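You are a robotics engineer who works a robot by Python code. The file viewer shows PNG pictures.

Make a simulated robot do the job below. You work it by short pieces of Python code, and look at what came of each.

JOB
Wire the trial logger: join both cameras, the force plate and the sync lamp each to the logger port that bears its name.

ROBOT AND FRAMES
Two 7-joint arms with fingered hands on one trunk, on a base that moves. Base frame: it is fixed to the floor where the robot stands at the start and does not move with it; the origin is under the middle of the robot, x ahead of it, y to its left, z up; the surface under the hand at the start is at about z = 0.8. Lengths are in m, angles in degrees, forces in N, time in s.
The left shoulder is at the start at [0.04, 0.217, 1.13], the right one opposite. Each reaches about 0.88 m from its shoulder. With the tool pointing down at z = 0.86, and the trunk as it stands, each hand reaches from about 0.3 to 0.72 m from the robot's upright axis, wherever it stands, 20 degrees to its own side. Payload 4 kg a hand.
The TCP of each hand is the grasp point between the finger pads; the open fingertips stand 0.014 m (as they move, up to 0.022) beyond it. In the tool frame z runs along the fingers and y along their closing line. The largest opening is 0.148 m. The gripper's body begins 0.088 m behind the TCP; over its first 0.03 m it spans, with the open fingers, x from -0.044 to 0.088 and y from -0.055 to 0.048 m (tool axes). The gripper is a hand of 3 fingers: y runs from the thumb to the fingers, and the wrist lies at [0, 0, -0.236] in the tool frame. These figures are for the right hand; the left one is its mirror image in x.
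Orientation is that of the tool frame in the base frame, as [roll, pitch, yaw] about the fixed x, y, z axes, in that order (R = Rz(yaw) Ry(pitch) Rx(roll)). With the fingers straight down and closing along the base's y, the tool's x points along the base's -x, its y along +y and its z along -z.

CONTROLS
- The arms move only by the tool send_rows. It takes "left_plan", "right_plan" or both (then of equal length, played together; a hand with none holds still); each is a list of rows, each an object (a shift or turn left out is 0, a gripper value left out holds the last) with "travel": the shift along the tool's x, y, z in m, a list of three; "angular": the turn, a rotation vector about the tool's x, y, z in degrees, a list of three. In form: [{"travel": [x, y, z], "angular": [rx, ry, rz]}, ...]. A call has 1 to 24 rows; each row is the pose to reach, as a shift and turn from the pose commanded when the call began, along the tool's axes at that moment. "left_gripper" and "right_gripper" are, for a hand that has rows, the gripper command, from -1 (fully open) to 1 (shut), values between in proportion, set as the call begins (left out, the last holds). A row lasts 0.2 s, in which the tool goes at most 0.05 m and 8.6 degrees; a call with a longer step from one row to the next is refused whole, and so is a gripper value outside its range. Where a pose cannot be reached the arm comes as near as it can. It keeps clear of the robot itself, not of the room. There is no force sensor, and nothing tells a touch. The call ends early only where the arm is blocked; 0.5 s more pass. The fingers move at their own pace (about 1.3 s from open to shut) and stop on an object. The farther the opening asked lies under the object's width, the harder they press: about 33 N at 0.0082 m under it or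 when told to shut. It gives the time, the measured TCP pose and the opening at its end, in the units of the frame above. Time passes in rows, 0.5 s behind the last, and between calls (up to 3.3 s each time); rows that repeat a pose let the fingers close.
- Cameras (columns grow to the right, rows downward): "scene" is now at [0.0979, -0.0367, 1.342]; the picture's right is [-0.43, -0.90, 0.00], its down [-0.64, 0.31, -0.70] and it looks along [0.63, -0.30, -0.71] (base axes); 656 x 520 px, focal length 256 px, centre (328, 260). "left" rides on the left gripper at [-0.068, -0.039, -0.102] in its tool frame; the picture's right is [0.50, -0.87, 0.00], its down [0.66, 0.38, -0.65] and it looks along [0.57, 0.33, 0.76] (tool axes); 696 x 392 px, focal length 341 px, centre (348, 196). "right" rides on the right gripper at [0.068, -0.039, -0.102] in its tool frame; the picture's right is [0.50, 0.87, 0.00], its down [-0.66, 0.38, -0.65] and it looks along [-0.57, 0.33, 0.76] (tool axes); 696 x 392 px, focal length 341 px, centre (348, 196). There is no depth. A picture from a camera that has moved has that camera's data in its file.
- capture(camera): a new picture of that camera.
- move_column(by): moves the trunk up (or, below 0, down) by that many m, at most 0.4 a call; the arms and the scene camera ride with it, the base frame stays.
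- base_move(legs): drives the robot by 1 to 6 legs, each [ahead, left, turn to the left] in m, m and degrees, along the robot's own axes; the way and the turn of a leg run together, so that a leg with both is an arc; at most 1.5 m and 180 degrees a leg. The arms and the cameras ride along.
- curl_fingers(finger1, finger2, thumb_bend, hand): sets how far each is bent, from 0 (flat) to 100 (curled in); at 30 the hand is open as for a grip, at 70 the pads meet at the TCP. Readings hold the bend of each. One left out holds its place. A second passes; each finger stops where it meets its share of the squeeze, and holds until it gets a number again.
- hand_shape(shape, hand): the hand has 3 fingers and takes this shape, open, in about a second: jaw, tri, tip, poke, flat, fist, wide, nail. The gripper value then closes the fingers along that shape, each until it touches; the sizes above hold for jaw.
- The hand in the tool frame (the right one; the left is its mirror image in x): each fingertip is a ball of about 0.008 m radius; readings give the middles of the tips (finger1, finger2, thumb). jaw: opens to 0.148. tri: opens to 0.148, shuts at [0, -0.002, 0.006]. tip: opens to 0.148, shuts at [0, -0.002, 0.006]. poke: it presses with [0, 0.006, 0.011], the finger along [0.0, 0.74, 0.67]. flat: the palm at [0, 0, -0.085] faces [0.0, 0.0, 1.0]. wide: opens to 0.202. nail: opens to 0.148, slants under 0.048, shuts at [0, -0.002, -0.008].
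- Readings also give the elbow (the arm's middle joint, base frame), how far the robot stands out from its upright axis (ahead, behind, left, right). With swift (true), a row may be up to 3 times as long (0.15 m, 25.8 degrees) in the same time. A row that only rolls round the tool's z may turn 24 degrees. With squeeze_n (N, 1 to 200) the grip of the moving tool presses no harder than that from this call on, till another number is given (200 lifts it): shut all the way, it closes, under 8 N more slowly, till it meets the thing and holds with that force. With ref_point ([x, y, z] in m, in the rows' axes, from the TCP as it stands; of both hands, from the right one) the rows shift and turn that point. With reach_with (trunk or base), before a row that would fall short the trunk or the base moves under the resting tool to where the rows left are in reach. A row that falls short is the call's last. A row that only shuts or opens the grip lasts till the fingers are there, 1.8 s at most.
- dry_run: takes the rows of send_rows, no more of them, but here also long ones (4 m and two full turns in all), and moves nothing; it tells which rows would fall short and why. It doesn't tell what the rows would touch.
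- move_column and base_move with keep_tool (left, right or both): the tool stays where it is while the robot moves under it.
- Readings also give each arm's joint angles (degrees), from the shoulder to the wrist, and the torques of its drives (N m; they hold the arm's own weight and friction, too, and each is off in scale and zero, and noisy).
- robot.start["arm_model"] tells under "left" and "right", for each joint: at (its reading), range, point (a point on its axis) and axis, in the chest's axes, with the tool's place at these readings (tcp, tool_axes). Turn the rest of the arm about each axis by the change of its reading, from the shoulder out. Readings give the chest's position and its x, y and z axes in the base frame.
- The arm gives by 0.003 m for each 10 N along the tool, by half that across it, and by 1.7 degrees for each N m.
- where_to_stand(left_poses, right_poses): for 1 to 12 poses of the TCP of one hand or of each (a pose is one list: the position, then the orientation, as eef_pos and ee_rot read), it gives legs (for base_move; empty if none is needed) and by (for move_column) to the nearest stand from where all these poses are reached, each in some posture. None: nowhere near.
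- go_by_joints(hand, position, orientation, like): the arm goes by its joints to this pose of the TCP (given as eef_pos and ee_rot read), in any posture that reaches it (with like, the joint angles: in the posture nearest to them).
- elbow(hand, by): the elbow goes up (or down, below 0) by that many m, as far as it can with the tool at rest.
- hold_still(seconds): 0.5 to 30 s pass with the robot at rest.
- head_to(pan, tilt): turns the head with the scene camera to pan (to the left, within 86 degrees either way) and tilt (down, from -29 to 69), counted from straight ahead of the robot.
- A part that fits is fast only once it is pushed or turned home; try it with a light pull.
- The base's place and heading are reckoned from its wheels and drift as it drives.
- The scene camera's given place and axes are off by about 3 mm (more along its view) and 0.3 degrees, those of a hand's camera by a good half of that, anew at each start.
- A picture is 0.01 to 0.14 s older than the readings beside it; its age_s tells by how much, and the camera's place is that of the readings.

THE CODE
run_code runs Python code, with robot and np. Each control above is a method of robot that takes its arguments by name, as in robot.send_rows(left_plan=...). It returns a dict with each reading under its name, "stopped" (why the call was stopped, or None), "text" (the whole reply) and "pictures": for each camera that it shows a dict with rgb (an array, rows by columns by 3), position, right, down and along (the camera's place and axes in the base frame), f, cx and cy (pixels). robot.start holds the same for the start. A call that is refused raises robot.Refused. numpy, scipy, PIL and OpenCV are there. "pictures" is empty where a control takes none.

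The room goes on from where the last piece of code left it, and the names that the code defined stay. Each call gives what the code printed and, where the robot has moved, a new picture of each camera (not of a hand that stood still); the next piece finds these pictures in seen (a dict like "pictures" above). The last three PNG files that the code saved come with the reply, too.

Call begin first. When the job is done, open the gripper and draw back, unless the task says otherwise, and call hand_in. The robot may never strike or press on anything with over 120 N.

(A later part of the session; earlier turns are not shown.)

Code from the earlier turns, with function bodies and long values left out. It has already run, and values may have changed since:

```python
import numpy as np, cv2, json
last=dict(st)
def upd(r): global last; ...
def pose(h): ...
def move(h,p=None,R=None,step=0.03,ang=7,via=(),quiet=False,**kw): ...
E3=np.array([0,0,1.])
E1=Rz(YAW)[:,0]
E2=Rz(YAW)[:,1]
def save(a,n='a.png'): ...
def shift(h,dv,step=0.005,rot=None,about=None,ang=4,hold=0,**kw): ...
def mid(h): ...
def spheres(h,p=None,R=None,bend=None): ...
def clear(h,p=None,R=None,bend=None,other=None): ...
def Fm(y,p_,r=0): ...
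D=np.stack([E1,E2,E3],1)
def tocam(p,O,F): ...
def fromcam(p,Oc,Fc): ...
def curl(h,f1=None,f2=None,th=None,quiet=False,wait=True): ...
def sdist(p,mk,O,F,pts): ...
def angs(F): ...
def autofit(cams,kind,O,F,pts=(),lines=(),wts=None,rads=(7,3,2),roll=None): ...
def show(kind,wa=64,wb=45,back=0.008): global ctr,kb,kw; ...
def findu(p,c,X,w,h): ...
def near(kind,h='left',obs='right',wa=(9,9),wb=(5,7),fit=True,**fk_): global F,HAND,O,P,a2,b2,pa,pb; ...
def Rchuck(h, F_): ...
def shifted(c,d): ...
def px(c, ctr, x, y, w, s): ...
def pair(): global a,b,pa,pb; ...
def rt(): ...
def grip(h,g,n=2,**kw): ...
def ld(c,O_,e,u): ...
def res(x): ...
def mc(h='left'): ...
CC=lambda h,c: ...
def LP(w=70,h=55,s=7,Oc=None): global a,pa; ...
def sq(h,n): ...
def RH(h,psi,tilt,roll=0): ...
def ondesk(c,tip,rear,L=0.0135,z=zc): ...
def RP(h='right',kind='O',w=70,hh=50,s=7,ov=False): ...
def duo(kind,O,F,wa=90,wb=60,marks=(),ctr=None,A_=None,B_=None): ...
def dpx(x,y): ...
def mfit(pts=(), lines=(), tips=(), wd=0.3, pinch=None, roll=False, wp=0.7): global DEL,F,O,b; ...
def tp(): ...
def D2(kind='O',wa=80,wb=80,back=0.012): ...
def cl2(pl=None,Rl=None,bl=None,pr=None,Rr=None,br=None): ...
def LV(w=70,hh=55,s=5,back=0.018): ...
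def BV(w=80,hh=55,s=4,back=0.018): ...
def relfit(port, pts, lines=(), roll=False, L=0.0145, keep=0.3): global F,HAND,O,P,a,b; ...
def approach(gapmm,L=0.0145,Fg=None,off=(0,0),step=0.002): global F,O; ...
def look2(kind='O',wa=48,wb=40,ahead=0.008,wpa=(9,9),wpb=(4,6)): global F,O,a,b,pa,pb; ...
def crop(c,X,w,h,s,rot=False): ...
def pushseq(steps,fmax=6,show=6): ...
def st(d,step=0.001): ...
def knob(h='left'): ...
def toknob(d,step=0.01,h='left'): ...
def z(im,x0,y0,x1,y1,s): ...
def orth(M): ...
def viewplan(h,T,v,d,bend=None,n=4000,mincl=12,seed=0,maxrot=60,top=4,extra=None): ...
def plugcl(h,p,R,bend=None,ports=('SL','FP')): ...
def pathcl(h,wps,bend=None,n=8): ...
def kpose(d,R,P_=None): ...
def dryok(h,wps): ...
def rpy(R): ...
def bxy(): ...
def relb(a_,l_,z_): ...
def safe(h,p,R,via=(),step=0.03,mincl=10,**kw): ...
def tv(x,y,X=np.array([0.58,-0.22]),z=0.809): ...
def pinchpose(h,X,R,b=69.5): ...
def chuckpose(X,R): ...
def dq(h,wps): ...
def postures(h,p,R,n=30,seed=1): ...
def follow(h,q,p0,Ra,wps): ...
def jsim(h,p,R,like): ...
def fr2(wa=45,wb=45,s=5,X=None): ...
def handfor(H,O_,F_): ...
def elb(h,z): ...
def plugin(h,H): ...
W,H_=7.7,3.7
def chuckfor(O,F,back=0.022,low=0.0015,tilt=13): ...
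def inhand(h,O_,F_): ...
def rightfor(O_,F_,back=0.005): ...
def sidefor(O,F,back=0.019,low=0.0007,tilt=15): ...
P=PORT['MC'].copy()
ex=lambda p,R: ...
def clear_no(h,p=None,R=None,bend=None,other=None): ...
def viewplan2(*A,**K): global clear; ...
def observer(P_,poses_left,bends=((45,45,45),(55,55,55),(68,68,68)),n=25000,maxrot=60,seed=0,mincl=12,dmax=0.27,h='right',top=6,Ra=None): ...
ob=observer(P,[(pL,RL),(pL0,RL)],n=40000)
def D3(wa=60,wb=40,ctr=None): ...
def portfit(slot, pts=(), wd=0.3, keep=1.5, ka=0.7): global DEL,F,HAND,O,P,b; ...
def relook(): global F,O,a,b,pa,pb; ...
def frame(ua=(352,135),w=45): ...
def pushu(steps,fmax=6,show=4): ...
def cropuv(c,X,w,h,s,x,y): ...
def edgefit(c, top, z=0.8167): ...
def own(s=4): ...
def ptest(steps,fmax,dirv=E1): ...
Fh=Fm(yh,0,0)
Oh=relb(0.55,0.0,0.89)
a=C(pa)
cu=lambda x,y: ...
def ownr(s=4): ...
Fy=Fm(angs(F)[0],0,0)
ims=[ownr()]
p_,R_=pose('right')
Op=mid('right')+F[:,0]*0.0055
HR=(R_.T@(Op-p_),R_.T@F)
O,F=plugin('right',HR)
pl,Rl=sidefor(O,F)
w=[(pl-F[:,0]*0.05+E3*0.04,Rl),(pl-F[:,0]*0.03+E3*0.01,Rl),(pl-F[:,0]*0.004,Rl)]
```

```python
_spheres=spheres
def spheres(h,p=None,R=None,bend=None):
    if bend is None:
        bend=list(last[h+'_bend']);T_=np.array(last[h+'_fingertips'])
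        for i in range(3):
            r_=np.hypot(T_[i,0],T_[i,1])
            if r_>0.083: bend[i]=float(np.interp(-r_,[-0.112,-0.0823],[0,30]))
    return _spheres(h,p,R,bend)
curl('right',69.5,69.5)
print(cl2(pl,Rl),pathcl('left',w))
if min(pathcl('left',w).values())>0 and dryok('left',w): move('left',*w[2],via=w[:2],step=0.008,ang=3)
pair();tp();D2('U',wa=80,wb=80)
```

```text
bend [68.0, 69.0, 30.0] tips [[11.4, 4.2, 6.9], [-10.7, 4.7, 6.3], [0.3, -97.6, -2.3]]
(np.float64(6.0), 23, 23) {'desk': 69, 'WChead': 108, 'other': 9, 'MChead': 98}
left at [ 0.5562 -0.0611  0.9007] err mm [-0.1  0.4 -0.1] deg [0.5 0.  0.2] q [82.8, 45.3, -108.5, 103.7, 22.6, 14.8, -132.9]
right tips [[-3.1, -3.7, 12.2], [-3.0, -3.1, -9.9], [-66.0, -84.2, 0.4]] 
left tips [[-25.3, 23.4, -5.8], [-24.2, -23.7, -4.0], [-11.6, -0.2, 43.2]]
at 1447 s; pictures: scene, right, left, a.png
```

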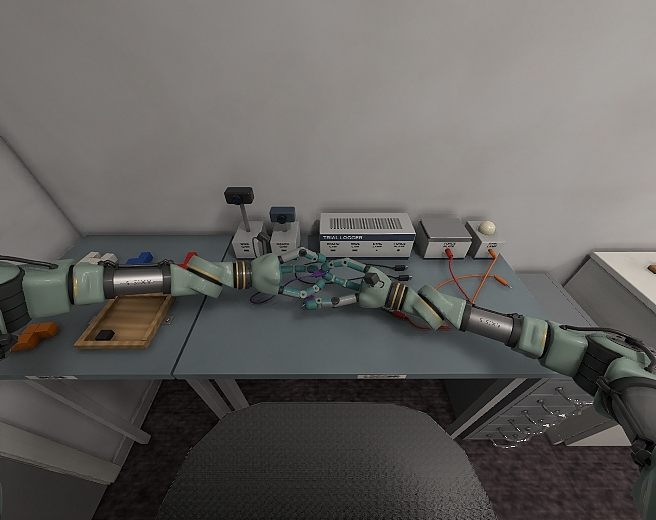

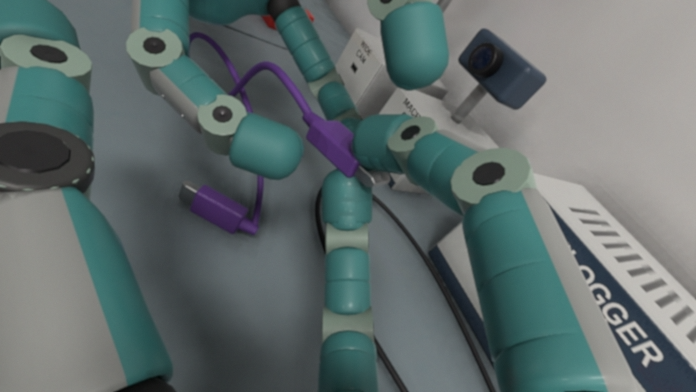

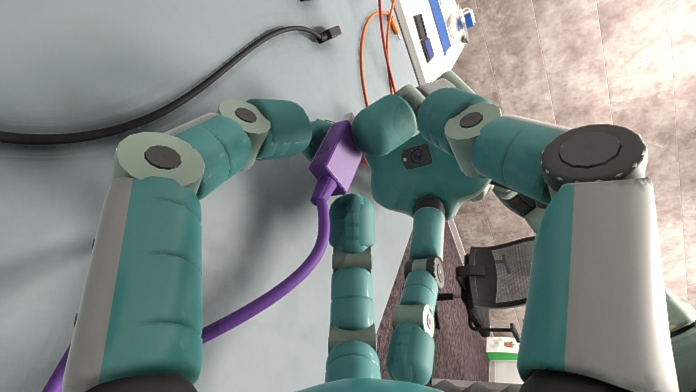

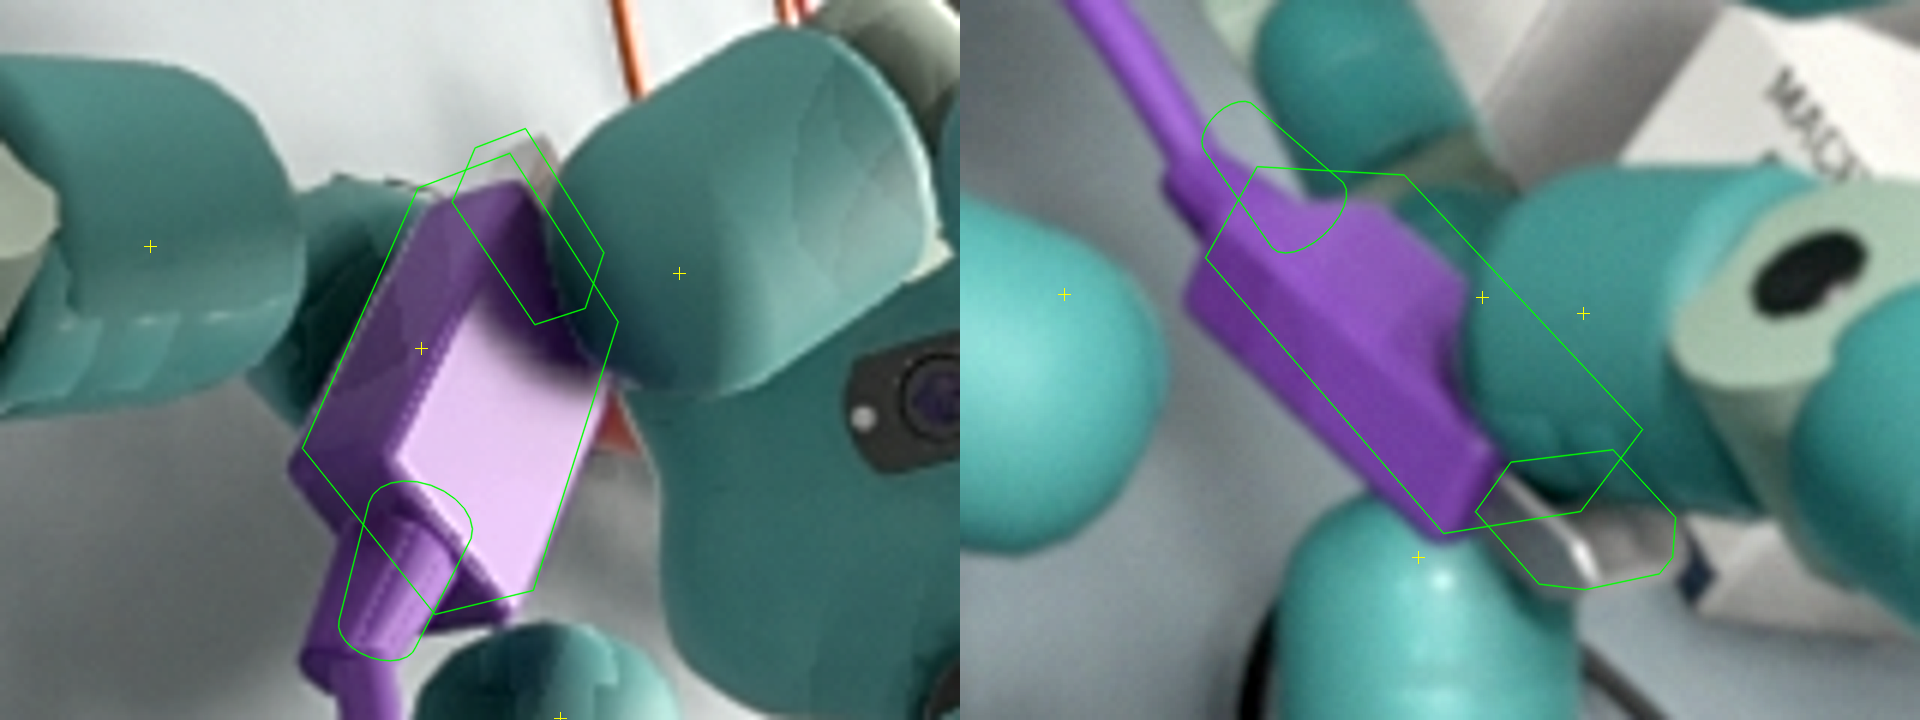

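```python
mfit(pts=[(388,463,(-27.7,W,H_)),(515,620,(-27.7,-W,H_)),(288,468,(-27.7,W,-H_)),(425,633,(-27.7,-W,-H_),0.6),(522,182,(-.3,W,H_)),(432,205,(-.3,W,-H_),0.7),(335,668,(-38,0,0),0.5),
 (1185,300,(-27.7,-W,-H_)),(1443,542,(-.3,-W,-H_)),(1497,460,(-.3,-W,H_)),(1380,198,(-27.7,W,H_)),(1592,585,(9.5,-5.5,0),0.5)],roll=True,wd=0.4)
pl,Rl=sidefor(O,F,back=0.020,low=0.0012,tilt=13)
if dryok('left',[(pl,Rl)]): move('left',pl,Rl,step=0.002,ang=1.5)
curl('left',63,63)
pair();tp();D2('U',wa=60,wb=60)
```

```text
d [0.5 2.7 0.1] dO [-1.   1.3  0.7] ypr [-70.5   6.9   0.8] res [ 0.1 -0.9 -1.4  0.   1.4  1.1 -0.8 -0.2 -0.4 -0.1  0.2 -0.1  1.2  0.1  0.9 -0.5  0.3  0.2 -0.5 -0.9 -0.7  0.8  0.1  0.6]
right tips [[-3.2, -1.3, 12.1], [-5.0, -1.6, -10.0], [-68.0, -81.0, 9.5]] 
left tips [[-24.0, 24.2, -5.5], [-23.5, -22.8, -1.7], [-6.3, 2.6, 43.1]]
left at [ 0.5558 -0.0619  0.8984] err mm [ 0.9  0.5 -0.4] deg [-0.1  0.1 -0.3] q [70.4, 46.3, -96.8, 102.1, 21.9, 18.0, -142.3]
bend [63.0, 63.0, 55.0] tips [[-18.9, 11.6, 6.1], [17.6, 10.0, 6.3], [0.0, -36.4, 5.7]]
right tips [[-3.2, -1.3, 12.1], [-5.0, -1.6, -10.0], [-67.9, -81.2, 9.4]] 
left tips [[-20.8, 19.7, -3.9], [-20.4, -16.7, -2.2], [-10.5, 1.0, 43.0]]
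at 1451 s; pictures: scene, left, a.png
```

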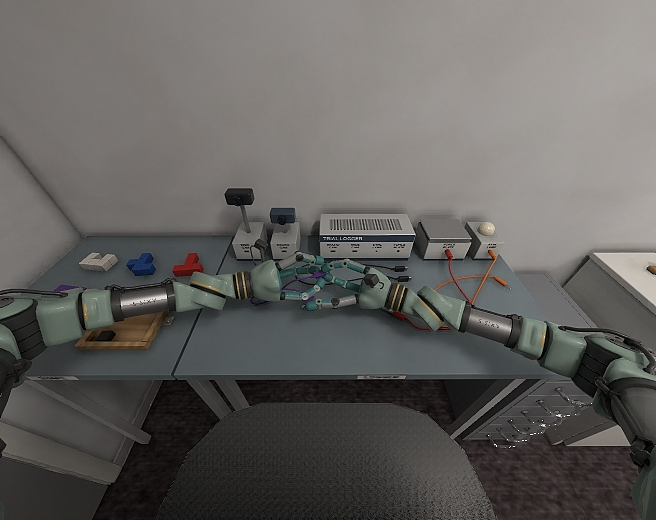

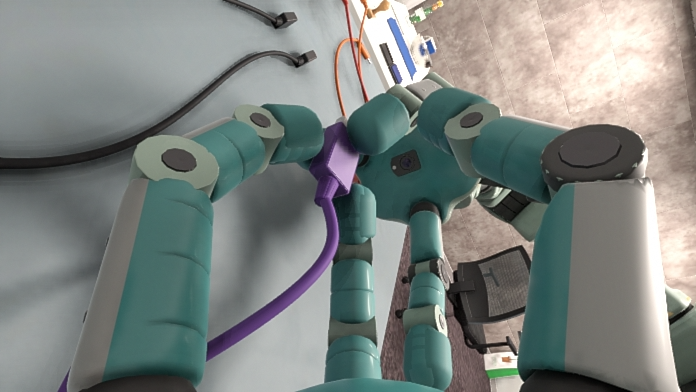

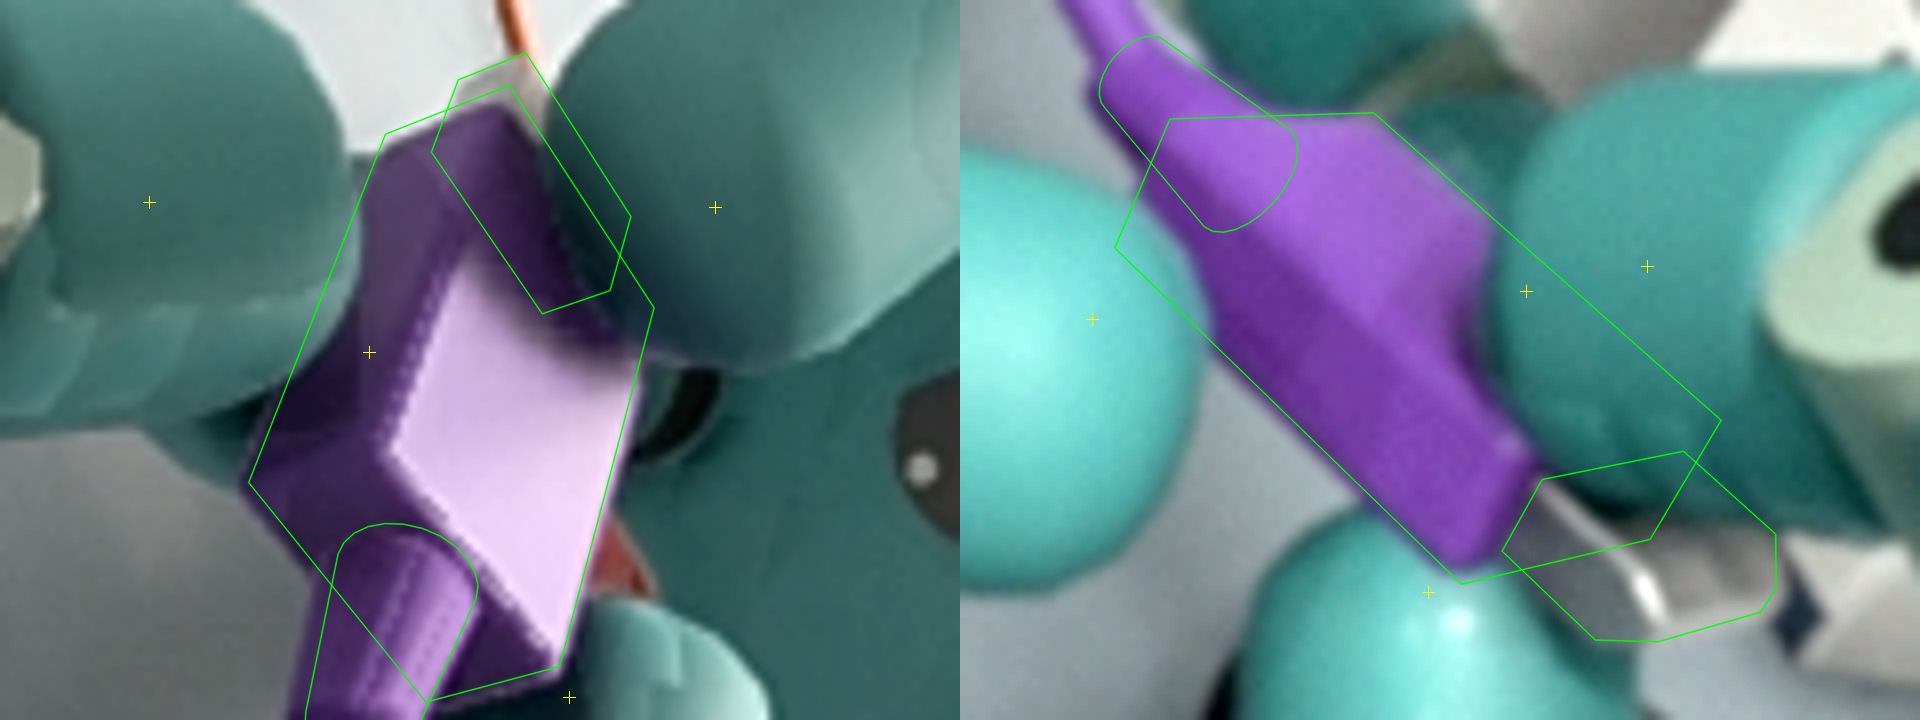

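```python
shift('left',-F[:,1]*0.0008,step=0.001);sq('left',18)
ims=[]
for v in (64.7,66,67.5): curl('left',v,v)
ims.append(fr2(s=5));tp()
T_=np.array(last['left_fingertips'][:2]);dd=np.linalg.norm(T_[0]-T_[1]);print(dd)
if 0.026<dd<0.030:
    curl('right',66,66);ims.append(fr2(s=5));curl('right',62,62);curl('right',58,58);ims.append(fr2(s=5))
save(np.hstack(ims),'b.png');pair();D2('U',wa=60,wb=60,back=0.010);print(last['left_fingertips'])
```

```text
bend [64.0, 64.0, 55.0] tips [[-17.6, 10.8, 6.4], [16.9, 8.7, 6.1], [-0.3, -34.9, 6.0]]
bend [64.0, 66.0, 55.0] tips [[-16.6, 8.6, 6.9], [11.8, 8.0, 5.6], [-0.3, -34.9, 6.0]]
bend [64.0, 66.0, 55.0] tips [[-16.1, 7.8, 6.7], [12.7, 8.8, 6.7], [-0.3, -34.9, 6.0]]
right tips [[-3.9, -1.2, 12.0], [-4.1, 0.7, -7.5], [-70.5, -82.8, 9.3]] 
left tips [[-20.5, 15.2, -1.4], [-20.8, -13.6, -2.2], [-11.6, -0.4, 40.4]]
0.028817355881482258
bend [66.0, 66.0, 23.0] tips [[12.5, 7.9, 5.6], [-12.4, 8.1, 6.8], [0.2, -100.2, -2.2]]
bend [62.0, 62.0, 23.0] tips [[19.4, 11.0, 6.3], [-19.1, 10.9, 5.7], [0.2, -100.2, -2.2]]
bend [57.0, 57.0, 23.0] tips [[26.3, 16.3, 6.0], [-27.1, 15.3, 6.2], [0.2, -100.2, -2.2]]
[[-0.0161, 0.0078, 0.0067], [0.0127, 0.0088, 0.0067], [-0.0003, -0.0349, 0.006]]
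at 1465 s; pictures: scene, right, left, b.png, a.png
```

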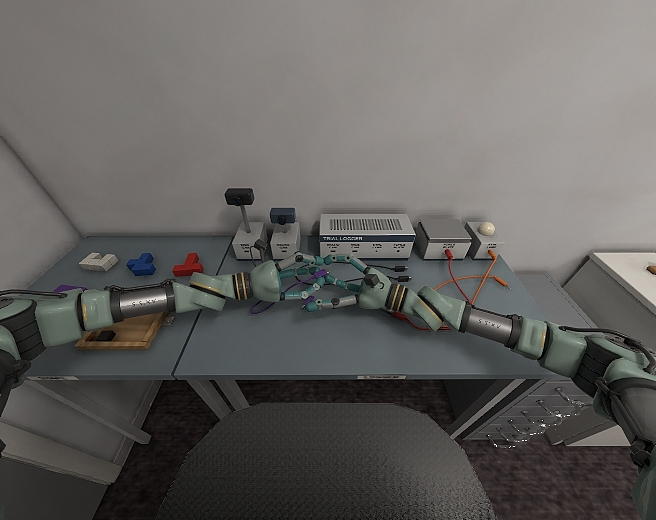

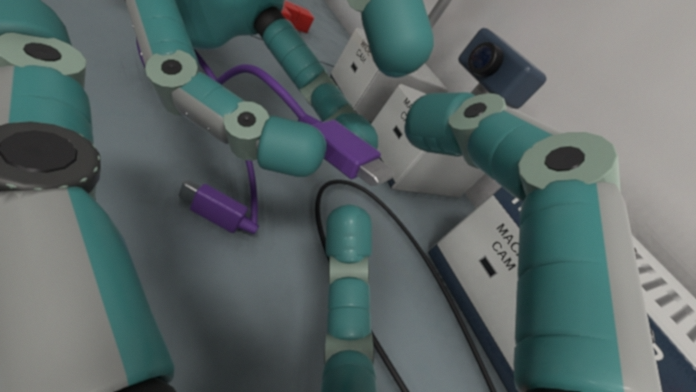

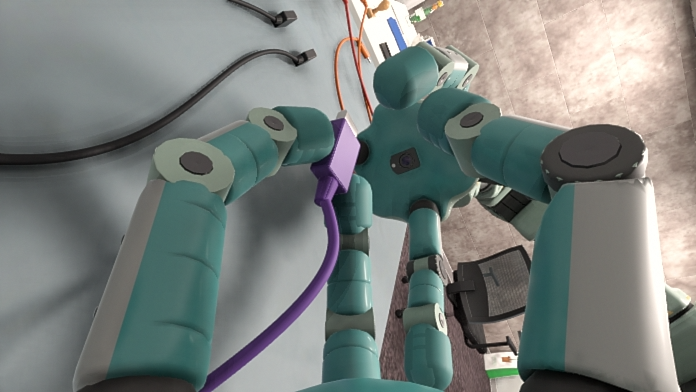

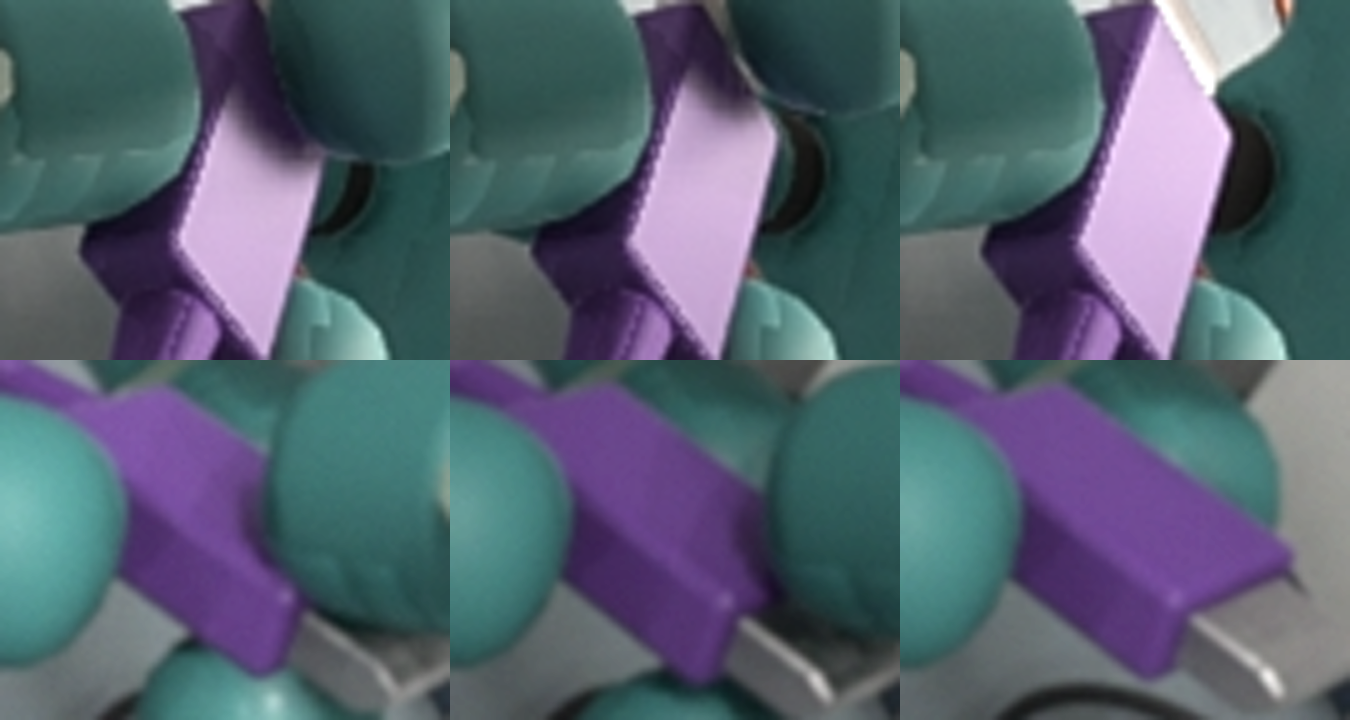

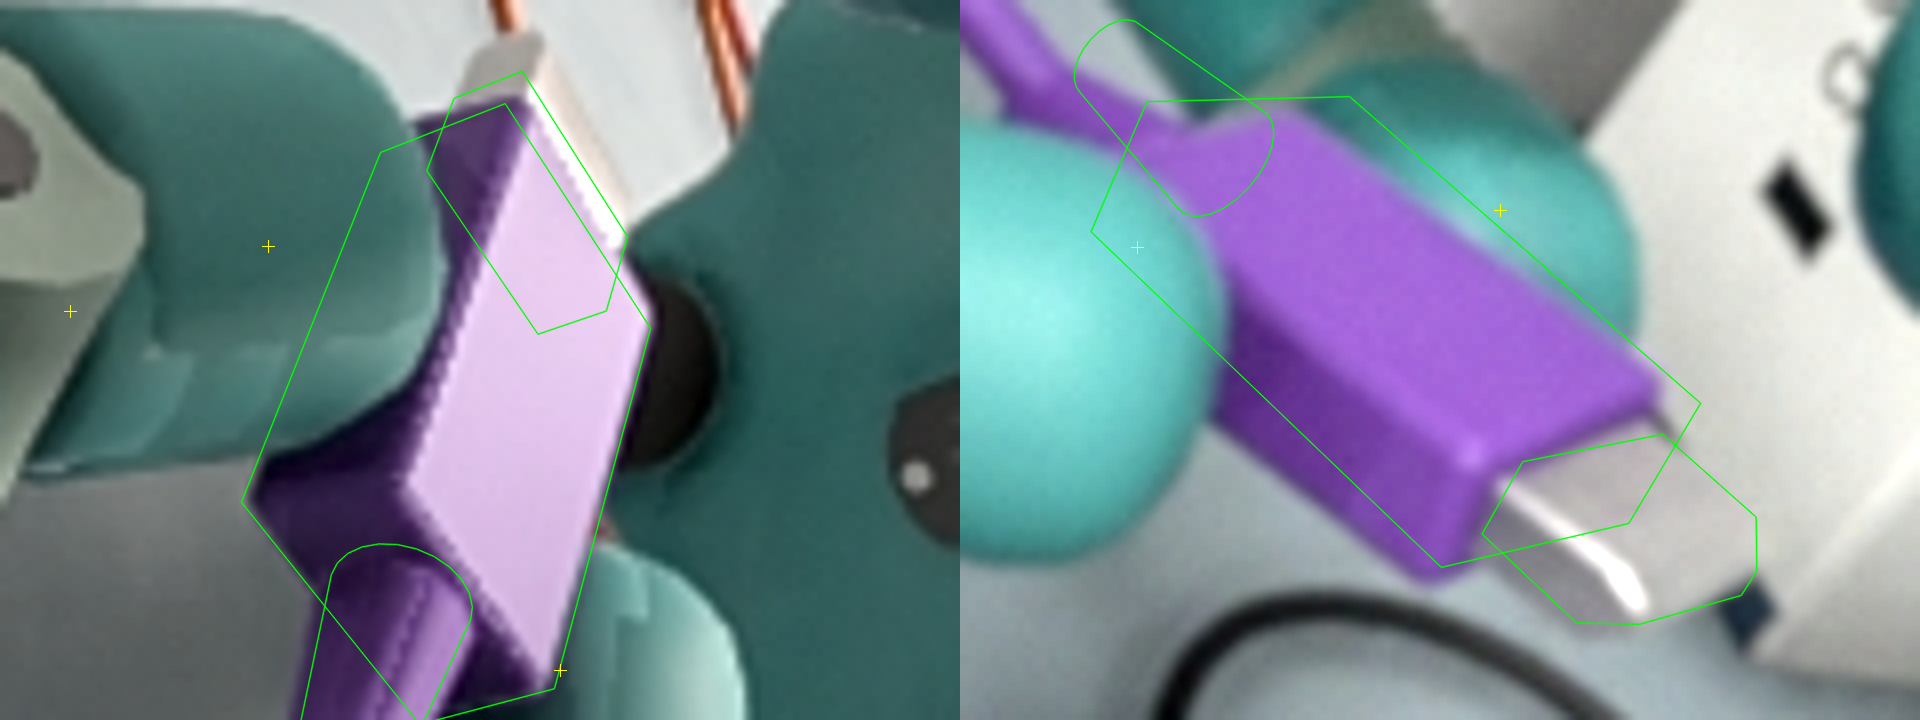

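```python
import inspect
mfit(pts=[(402,492,(-27.7,W,H_)),(545,688,(-27.7,-W,H_)),(250,495,(-27.7,W,-H_)),(527,97,(-.3,W,H_)),(655,308,(-.3,-W,H_)),(415,122,(-.3,W,-H_)),(540,35,(9.5,5.8,0.7),0.5),(1428,585,(-.3,-W,-H_)),(1472,458,(-.3,-W,H_)),(1658,385,(-.3,W,H_)),(1290,112,(-27.7,W,H_)),(1642,612,(9.5,-5.8,0),0.5)],roll=True,wd=0.4,pinch='left')
D2('U',wa=60,wb=60,back=0.010)
```

```text
d [2.2 0.9 2.5] dO [1.2 1.2 2. ] ypr [-67.3  10.9   6.4] res [-0.6 -1.5 -0.7  0.7  1.4  0.9  0.8 -0.3 -0.5  0.5 -0.7  0.2  0.  -1.   0.1 -0.8  0.6 -0.2  0.3  0.  -0.4  0.5 -0.9  0.8  1. ]
right tips [[9.8, 10.1, 24.2], [-1.0, 3.8, -27.7], [-73.5, -75.8, 23.0]] 
left tips [[-19.4, 15.8, -1.5], [-21.4, -12.9, 0.9], [-8.6, 4.1, 41.2]]
at 1465 s; pictures: a.png
```

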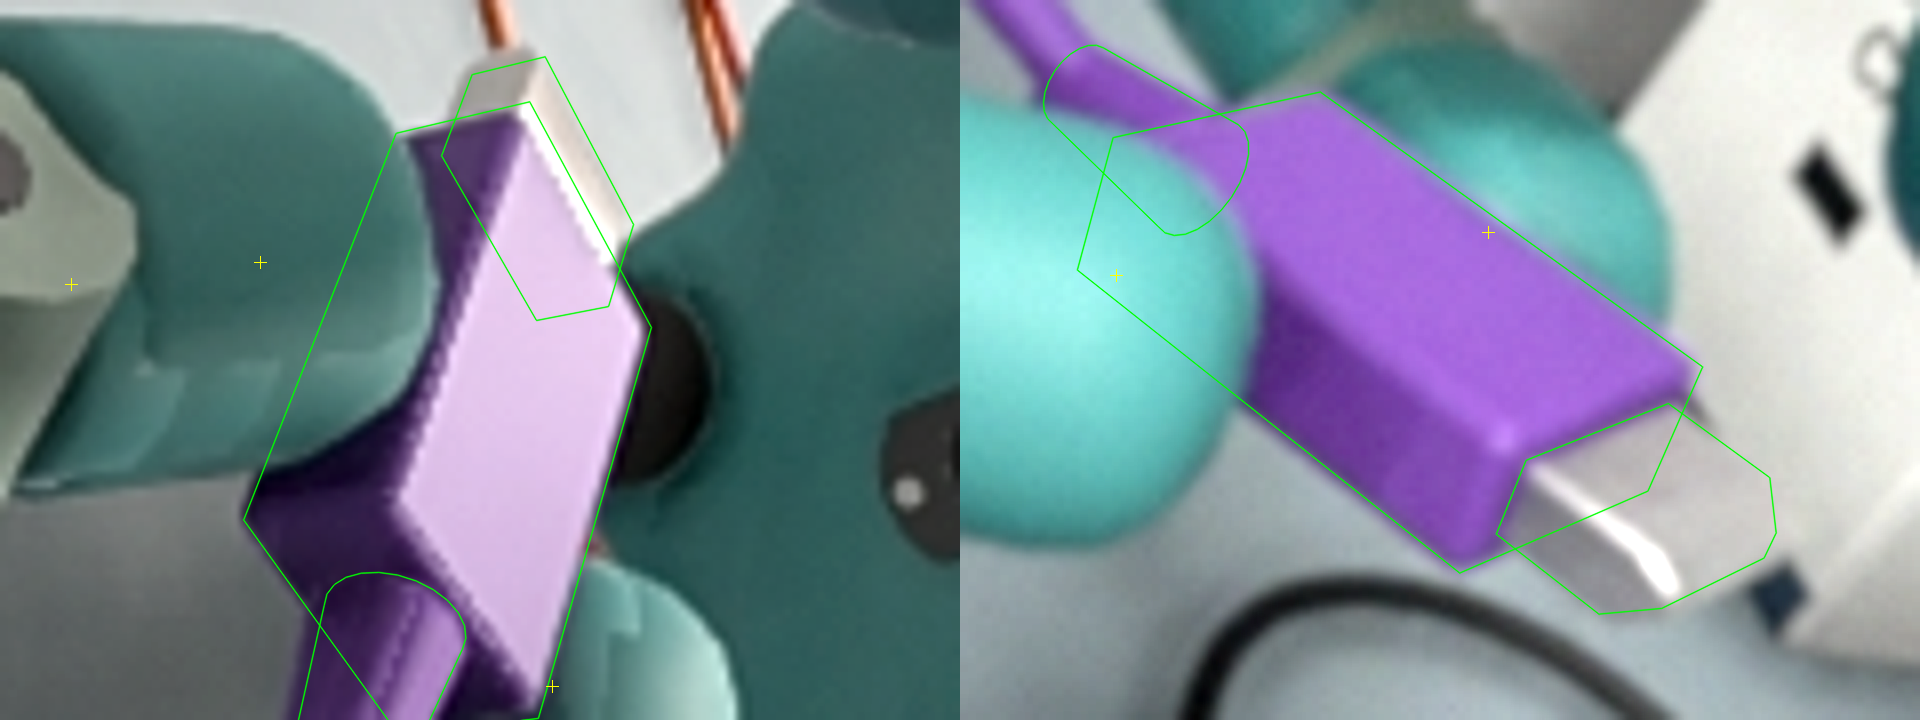

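```python
HL=inhand('left',O,F);HAND=tocam(a,O,F)
print(np.round(HL[0]*1e3,1),np.round(HL[1],2))
p_,R_=pose('right')
dv=-R_[:,2]*0.04+F[:,0]*0.015
print([cl2(pr=p_+dv*k,Rr=R_) for k in (0,0.25,0.5,1)])
shift('right',dv,step=0.008)
print(cl2())
save(own())
```

```text
[-1.5  2.2 26.3] [[-0.06 -0.99  0.11]
 [-0.29 -0.09 -0.95]
 [ 0.95 -0.09 -0.28]]
[(np.float64(4.6), 35, 11), (np.float64(12.7), 35, 11), (np.float64(23.0), 35, 11), (np.float64(46.3), 35, 11)]
(np.float64(46.0), 35, 11)
at 1466 s; pictures: scene, right, a.png
```

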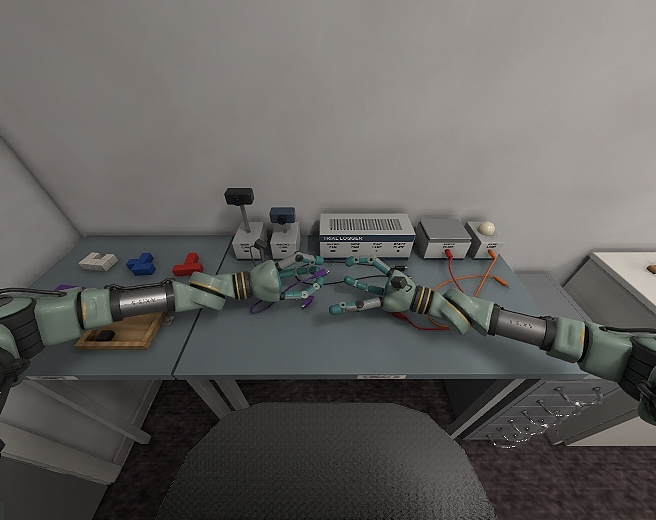

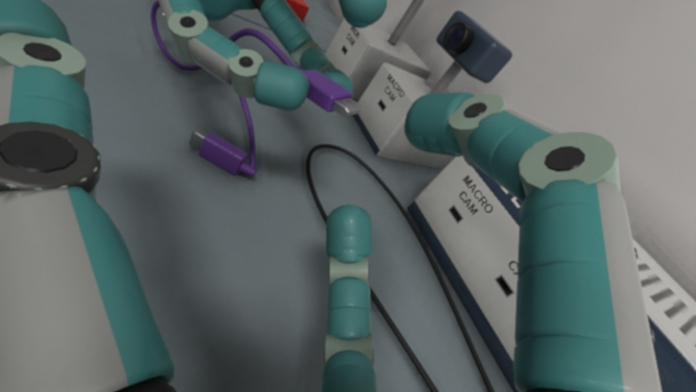

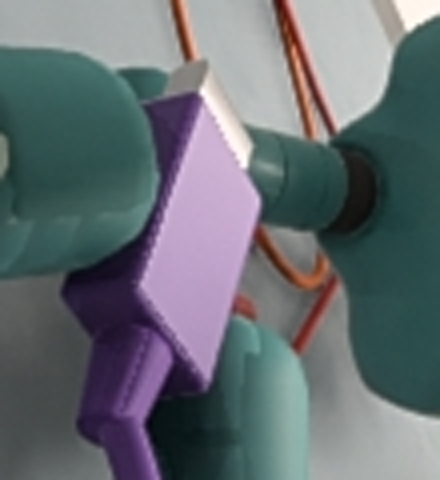

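```python
curl('right',68,68,68,quiet=True)
p_,R_=pose('right');print(safe('right',p_+[0,-0.06,0.07],R_,step=0.02))
O,F=plugin('left',HL);print(O,angs(F),last['left_elbow'],last['left_joint angles'])
def PO(gap,off=(0,0)): return P-E1*(gap+9.5)*1e-3+E2*off[0]*1e-3+E3*off[1]*1e-3
w1=handfor(HL,O+[0.01,0.02,0.0],Fm(-50,4,2));w2=handfor(HL,PO(75,(-30,30)),Fm(-20,0,0));w3=handfor(HL,PO(60,(0,12)),D);w4=handfor(HL,PO(25),D)
WP=[w1,w2,w3,w4]
for w in WP: print(np.round(w[0],3),clear('left',*w))
print(dq('left',WP))
```

```text
right at [ 0.5401 -0.1973  0.9644] err mm [ 2.3 -1.8  0. ] deg [-0.   0.   0.1] q [73.1, 58.8, -94.3, 108.0, -143.2, -23.8, -41.6]
True
[ 0.5622 -0.0854  0.8947] [-67.2503  10.9386   6.4223] [0.3548, 0.3913, 1.0181] [70.9, 46.4, -97.5, 102.4, 23.8, 18.1, -144.1]
[ 0.558 -0.044  0.903] {'desk': 73, 'MC': 125, 'other': 120}
[0.603 0.015 0.88 ] {'desk': 51, 'MC': 91, 'other': 188}
[0.618 0.035 0.862] {'desk': 33, 'MC': 74, 'other': 197}
[0.652 0.032 0.85 ] {'desk': 21, 'MC': 37, 'other': 197}
ok
at 1471 s; pictures: scene, right
```

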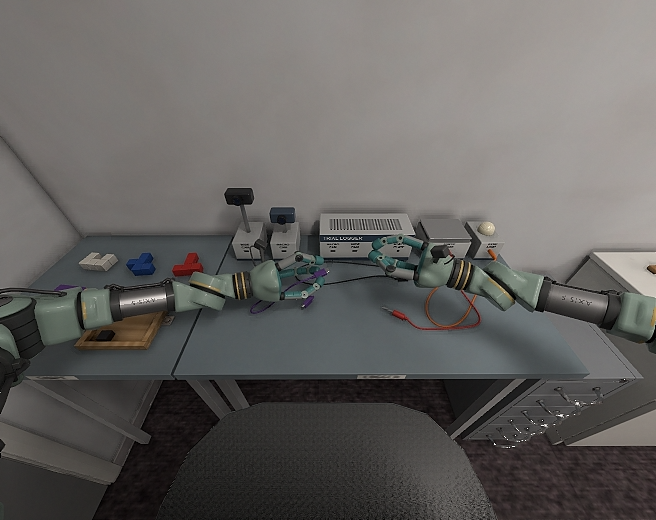

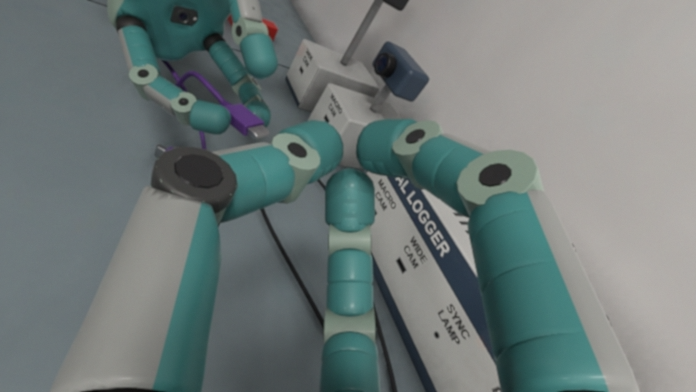

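```python
ims=[]
for w in WP[:3]:
    move('left',*w,step=0.015,ang=5);print(last['left_elbow'])
    if last['left_elbow'][2]<0.93: elb('left',0.99)
    ims.append(own(3))
save(np.hstack(ims))
```

```text
left at [ 0.5572 -0.0449  0.9   ] err mm [-1.3 -0.6 -2.7] deg [0.1 0.  0.2] q [52.9, 48.5, -71.2, 117.4, 34.9, -20.2, -135.2]
[0.3153, 0.4044, 0.9595]
left at [0.6047 0.0139 0.8802] err mm [ 2.2 -0.8  0.3] deg [-0.3 -0.1  0. ] q [34.2, 39.3, -49.2, 122.9, 21.4, -58.7, -109.7]
[0.2809, 0.3686, 0.8763]
  elbow [0.3356, 0.3995, 0.9859] [62.0, 47.7, -87.2, 122.9, 7.1, -59.3, -74.6]
left at [0.6162 0.0354 0.8621] err mm [-1.4  0.3  0.2] deg [-0.   0.2  0.2] q [53.1, 38.4, -79.7, 121.9, 13.4, -91.0, -63.7]
[0.3416, 0.3504, 0.9373]
at 1477 s; pictures: scene, right, left, a.png
```

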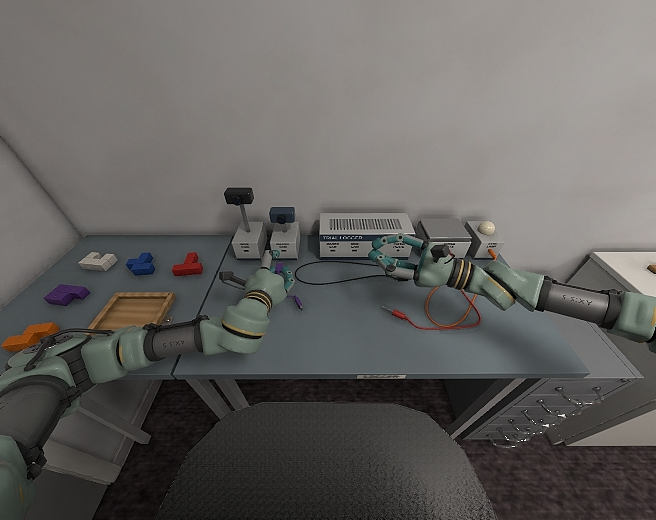

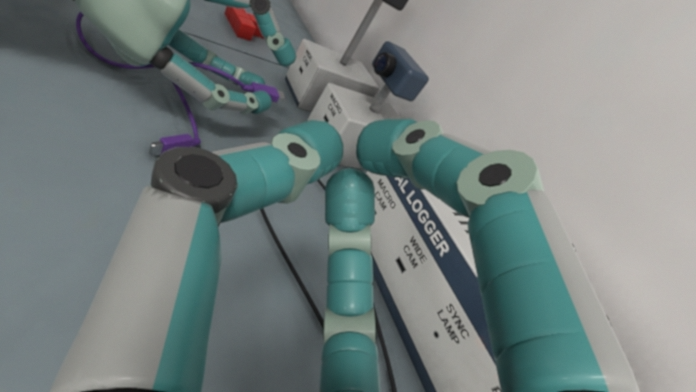

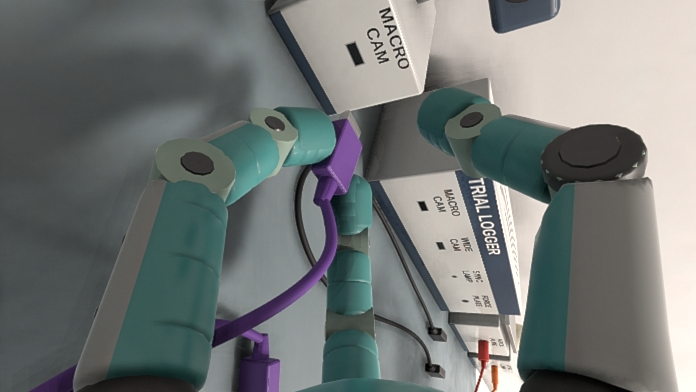

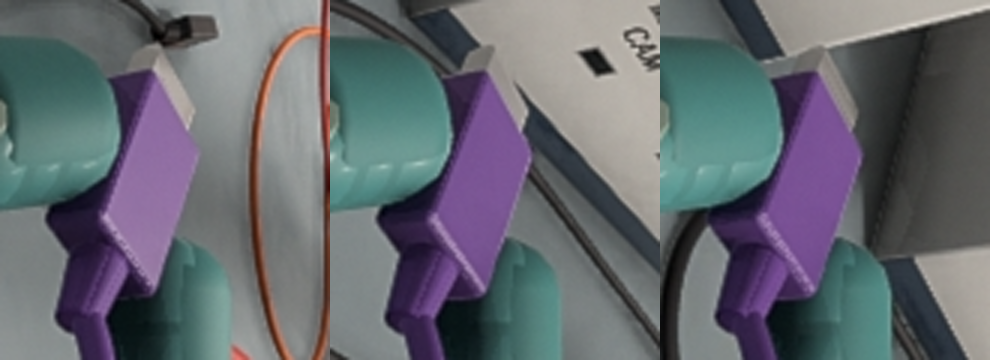

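```python
po,Ro=ob[1][1],ob[1][2];print(po,ob[1][3])
via=[(po+np.array([-0.05,-0.04,0.05]),Ro)]
print(pathcl('right',via+[(po,Ro)]))
print(safe('right',po,Ro,via=via,step=0.02))
w4=handfor(HL,PO(15),D);print(clear('left',*w4))
move('left',*w4,step=0.008)
pair();O,F=fromcam(a,*HAND);print(np.round((O+F[:,0]*0.0095-P)@D*1e3,1),angs(F));D3(60,40)
```

```text
[ 0.7031 -0.0665  0.9545] (68, 68, 68)
{'desk': 63, 'L1': 16, 'other': 95}
right at [ 0.6997 -0.0643  0.9543] err mm [-3.4  2.2 -0.2] deg [0.2 0.  0.3] q [70.7, 23.9, -89.1, 65.3, -141.0, -36.8, -70.1]
True
{'desk': 21, 'MC': 28, 'other': 81}
left at [0.6614 0.0301 0.8504] err mm [-1.  -1.   0.5] deg [-0.1  0.1  0.2] q [55.7, 36.1, -80.8, 111.5, 10.7, -81.5, -65.2]
[-17.5   1.1   0.1] [ 0.0193 -0.0991 -0.0979]
at 1483 s; pictures: scene, right, left, a.png
```

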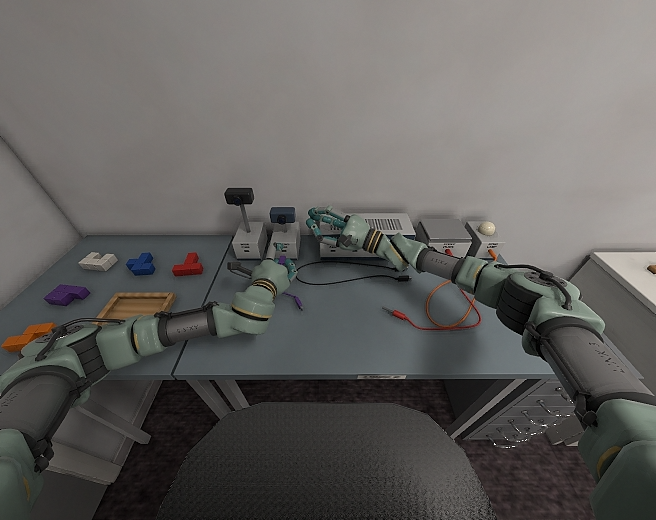

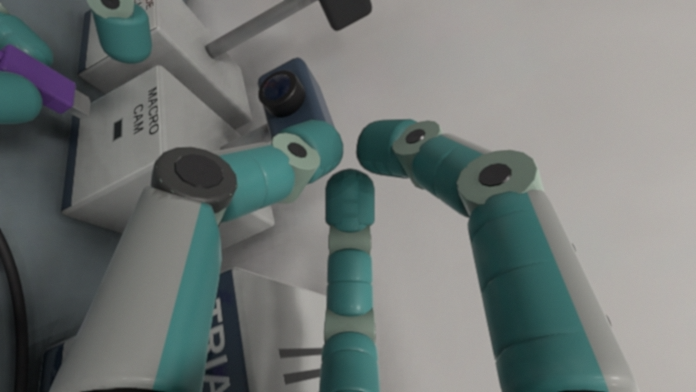

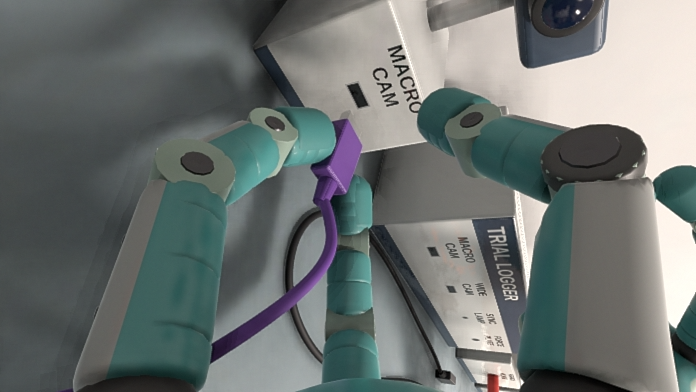

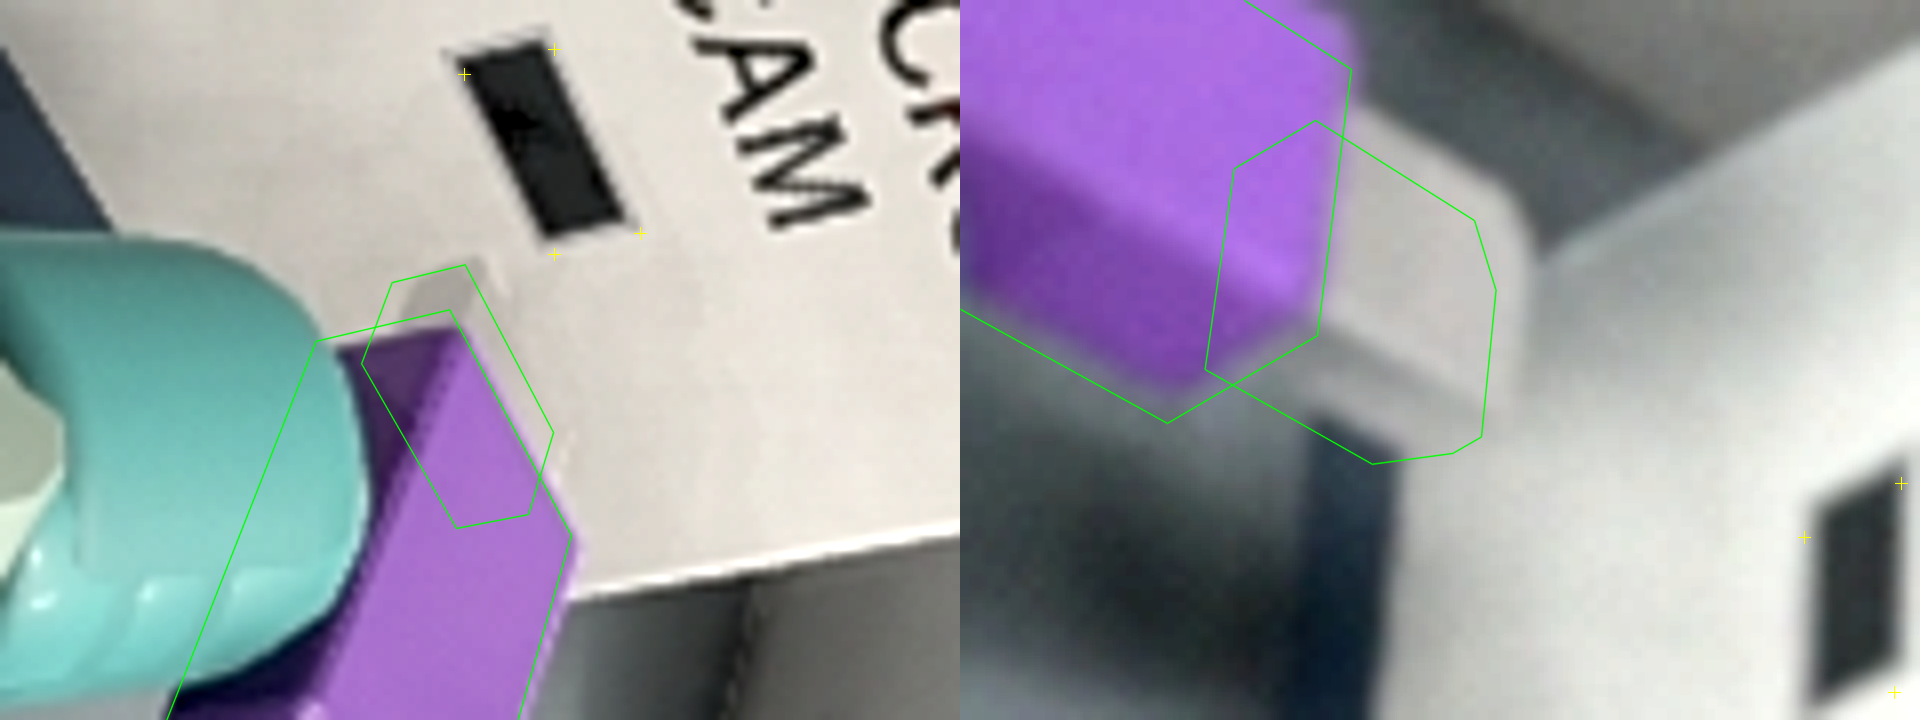

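```python
portfit([(455,57,(1,-1)),(545,38,(1,1)),(630,218,(-1,1)),(545,240,(-1,-1)),(1812,505,(1,-1)),(1905,462,(1,1)),(1898,662,(-1,1)),(1808,710,(-1,-1))],
 pts=[(455,325,(-.3,W,H_)),(578,543,(-.3,-W,H_)),(335,347,(-.3,W,-H_)),(1355,35,(-.3,W,H_)),(1305,295,(-.3,-W,H_)),(1175,398,(-.3,-W,-H_))])
approach(5,L=0.0095,Fg=D)
relook();D3(60,60)
```

```text
res [-0.   0.2 -0.  -0.5  0.2  0.1 -0.   0.  -0.1  0.2  0.2 -0.7  0.3 -0.  -0.6  0.6  0.3 -0.2 -0.7 -0.3 -0.2  0.4 -0.5  0.7  0.6  0.5 -0.  -1.2] 
d [ 0.7 -0.4 -1.1] dP [ 0.4  0.9 -0.3] dO [-0.  -0.4  0.5] ypr [-0.2  0.5  0.2] tip rel port [-18.4  -0.2   1. ]
move [12.9  0.2 -1. ] [-0.2  0.5  0.2]
tip rel port [-5.6 -0.1  0. ] [-0.1 -0.1  0.1]
at 1485 s; pictures: scene, left, a.png
```

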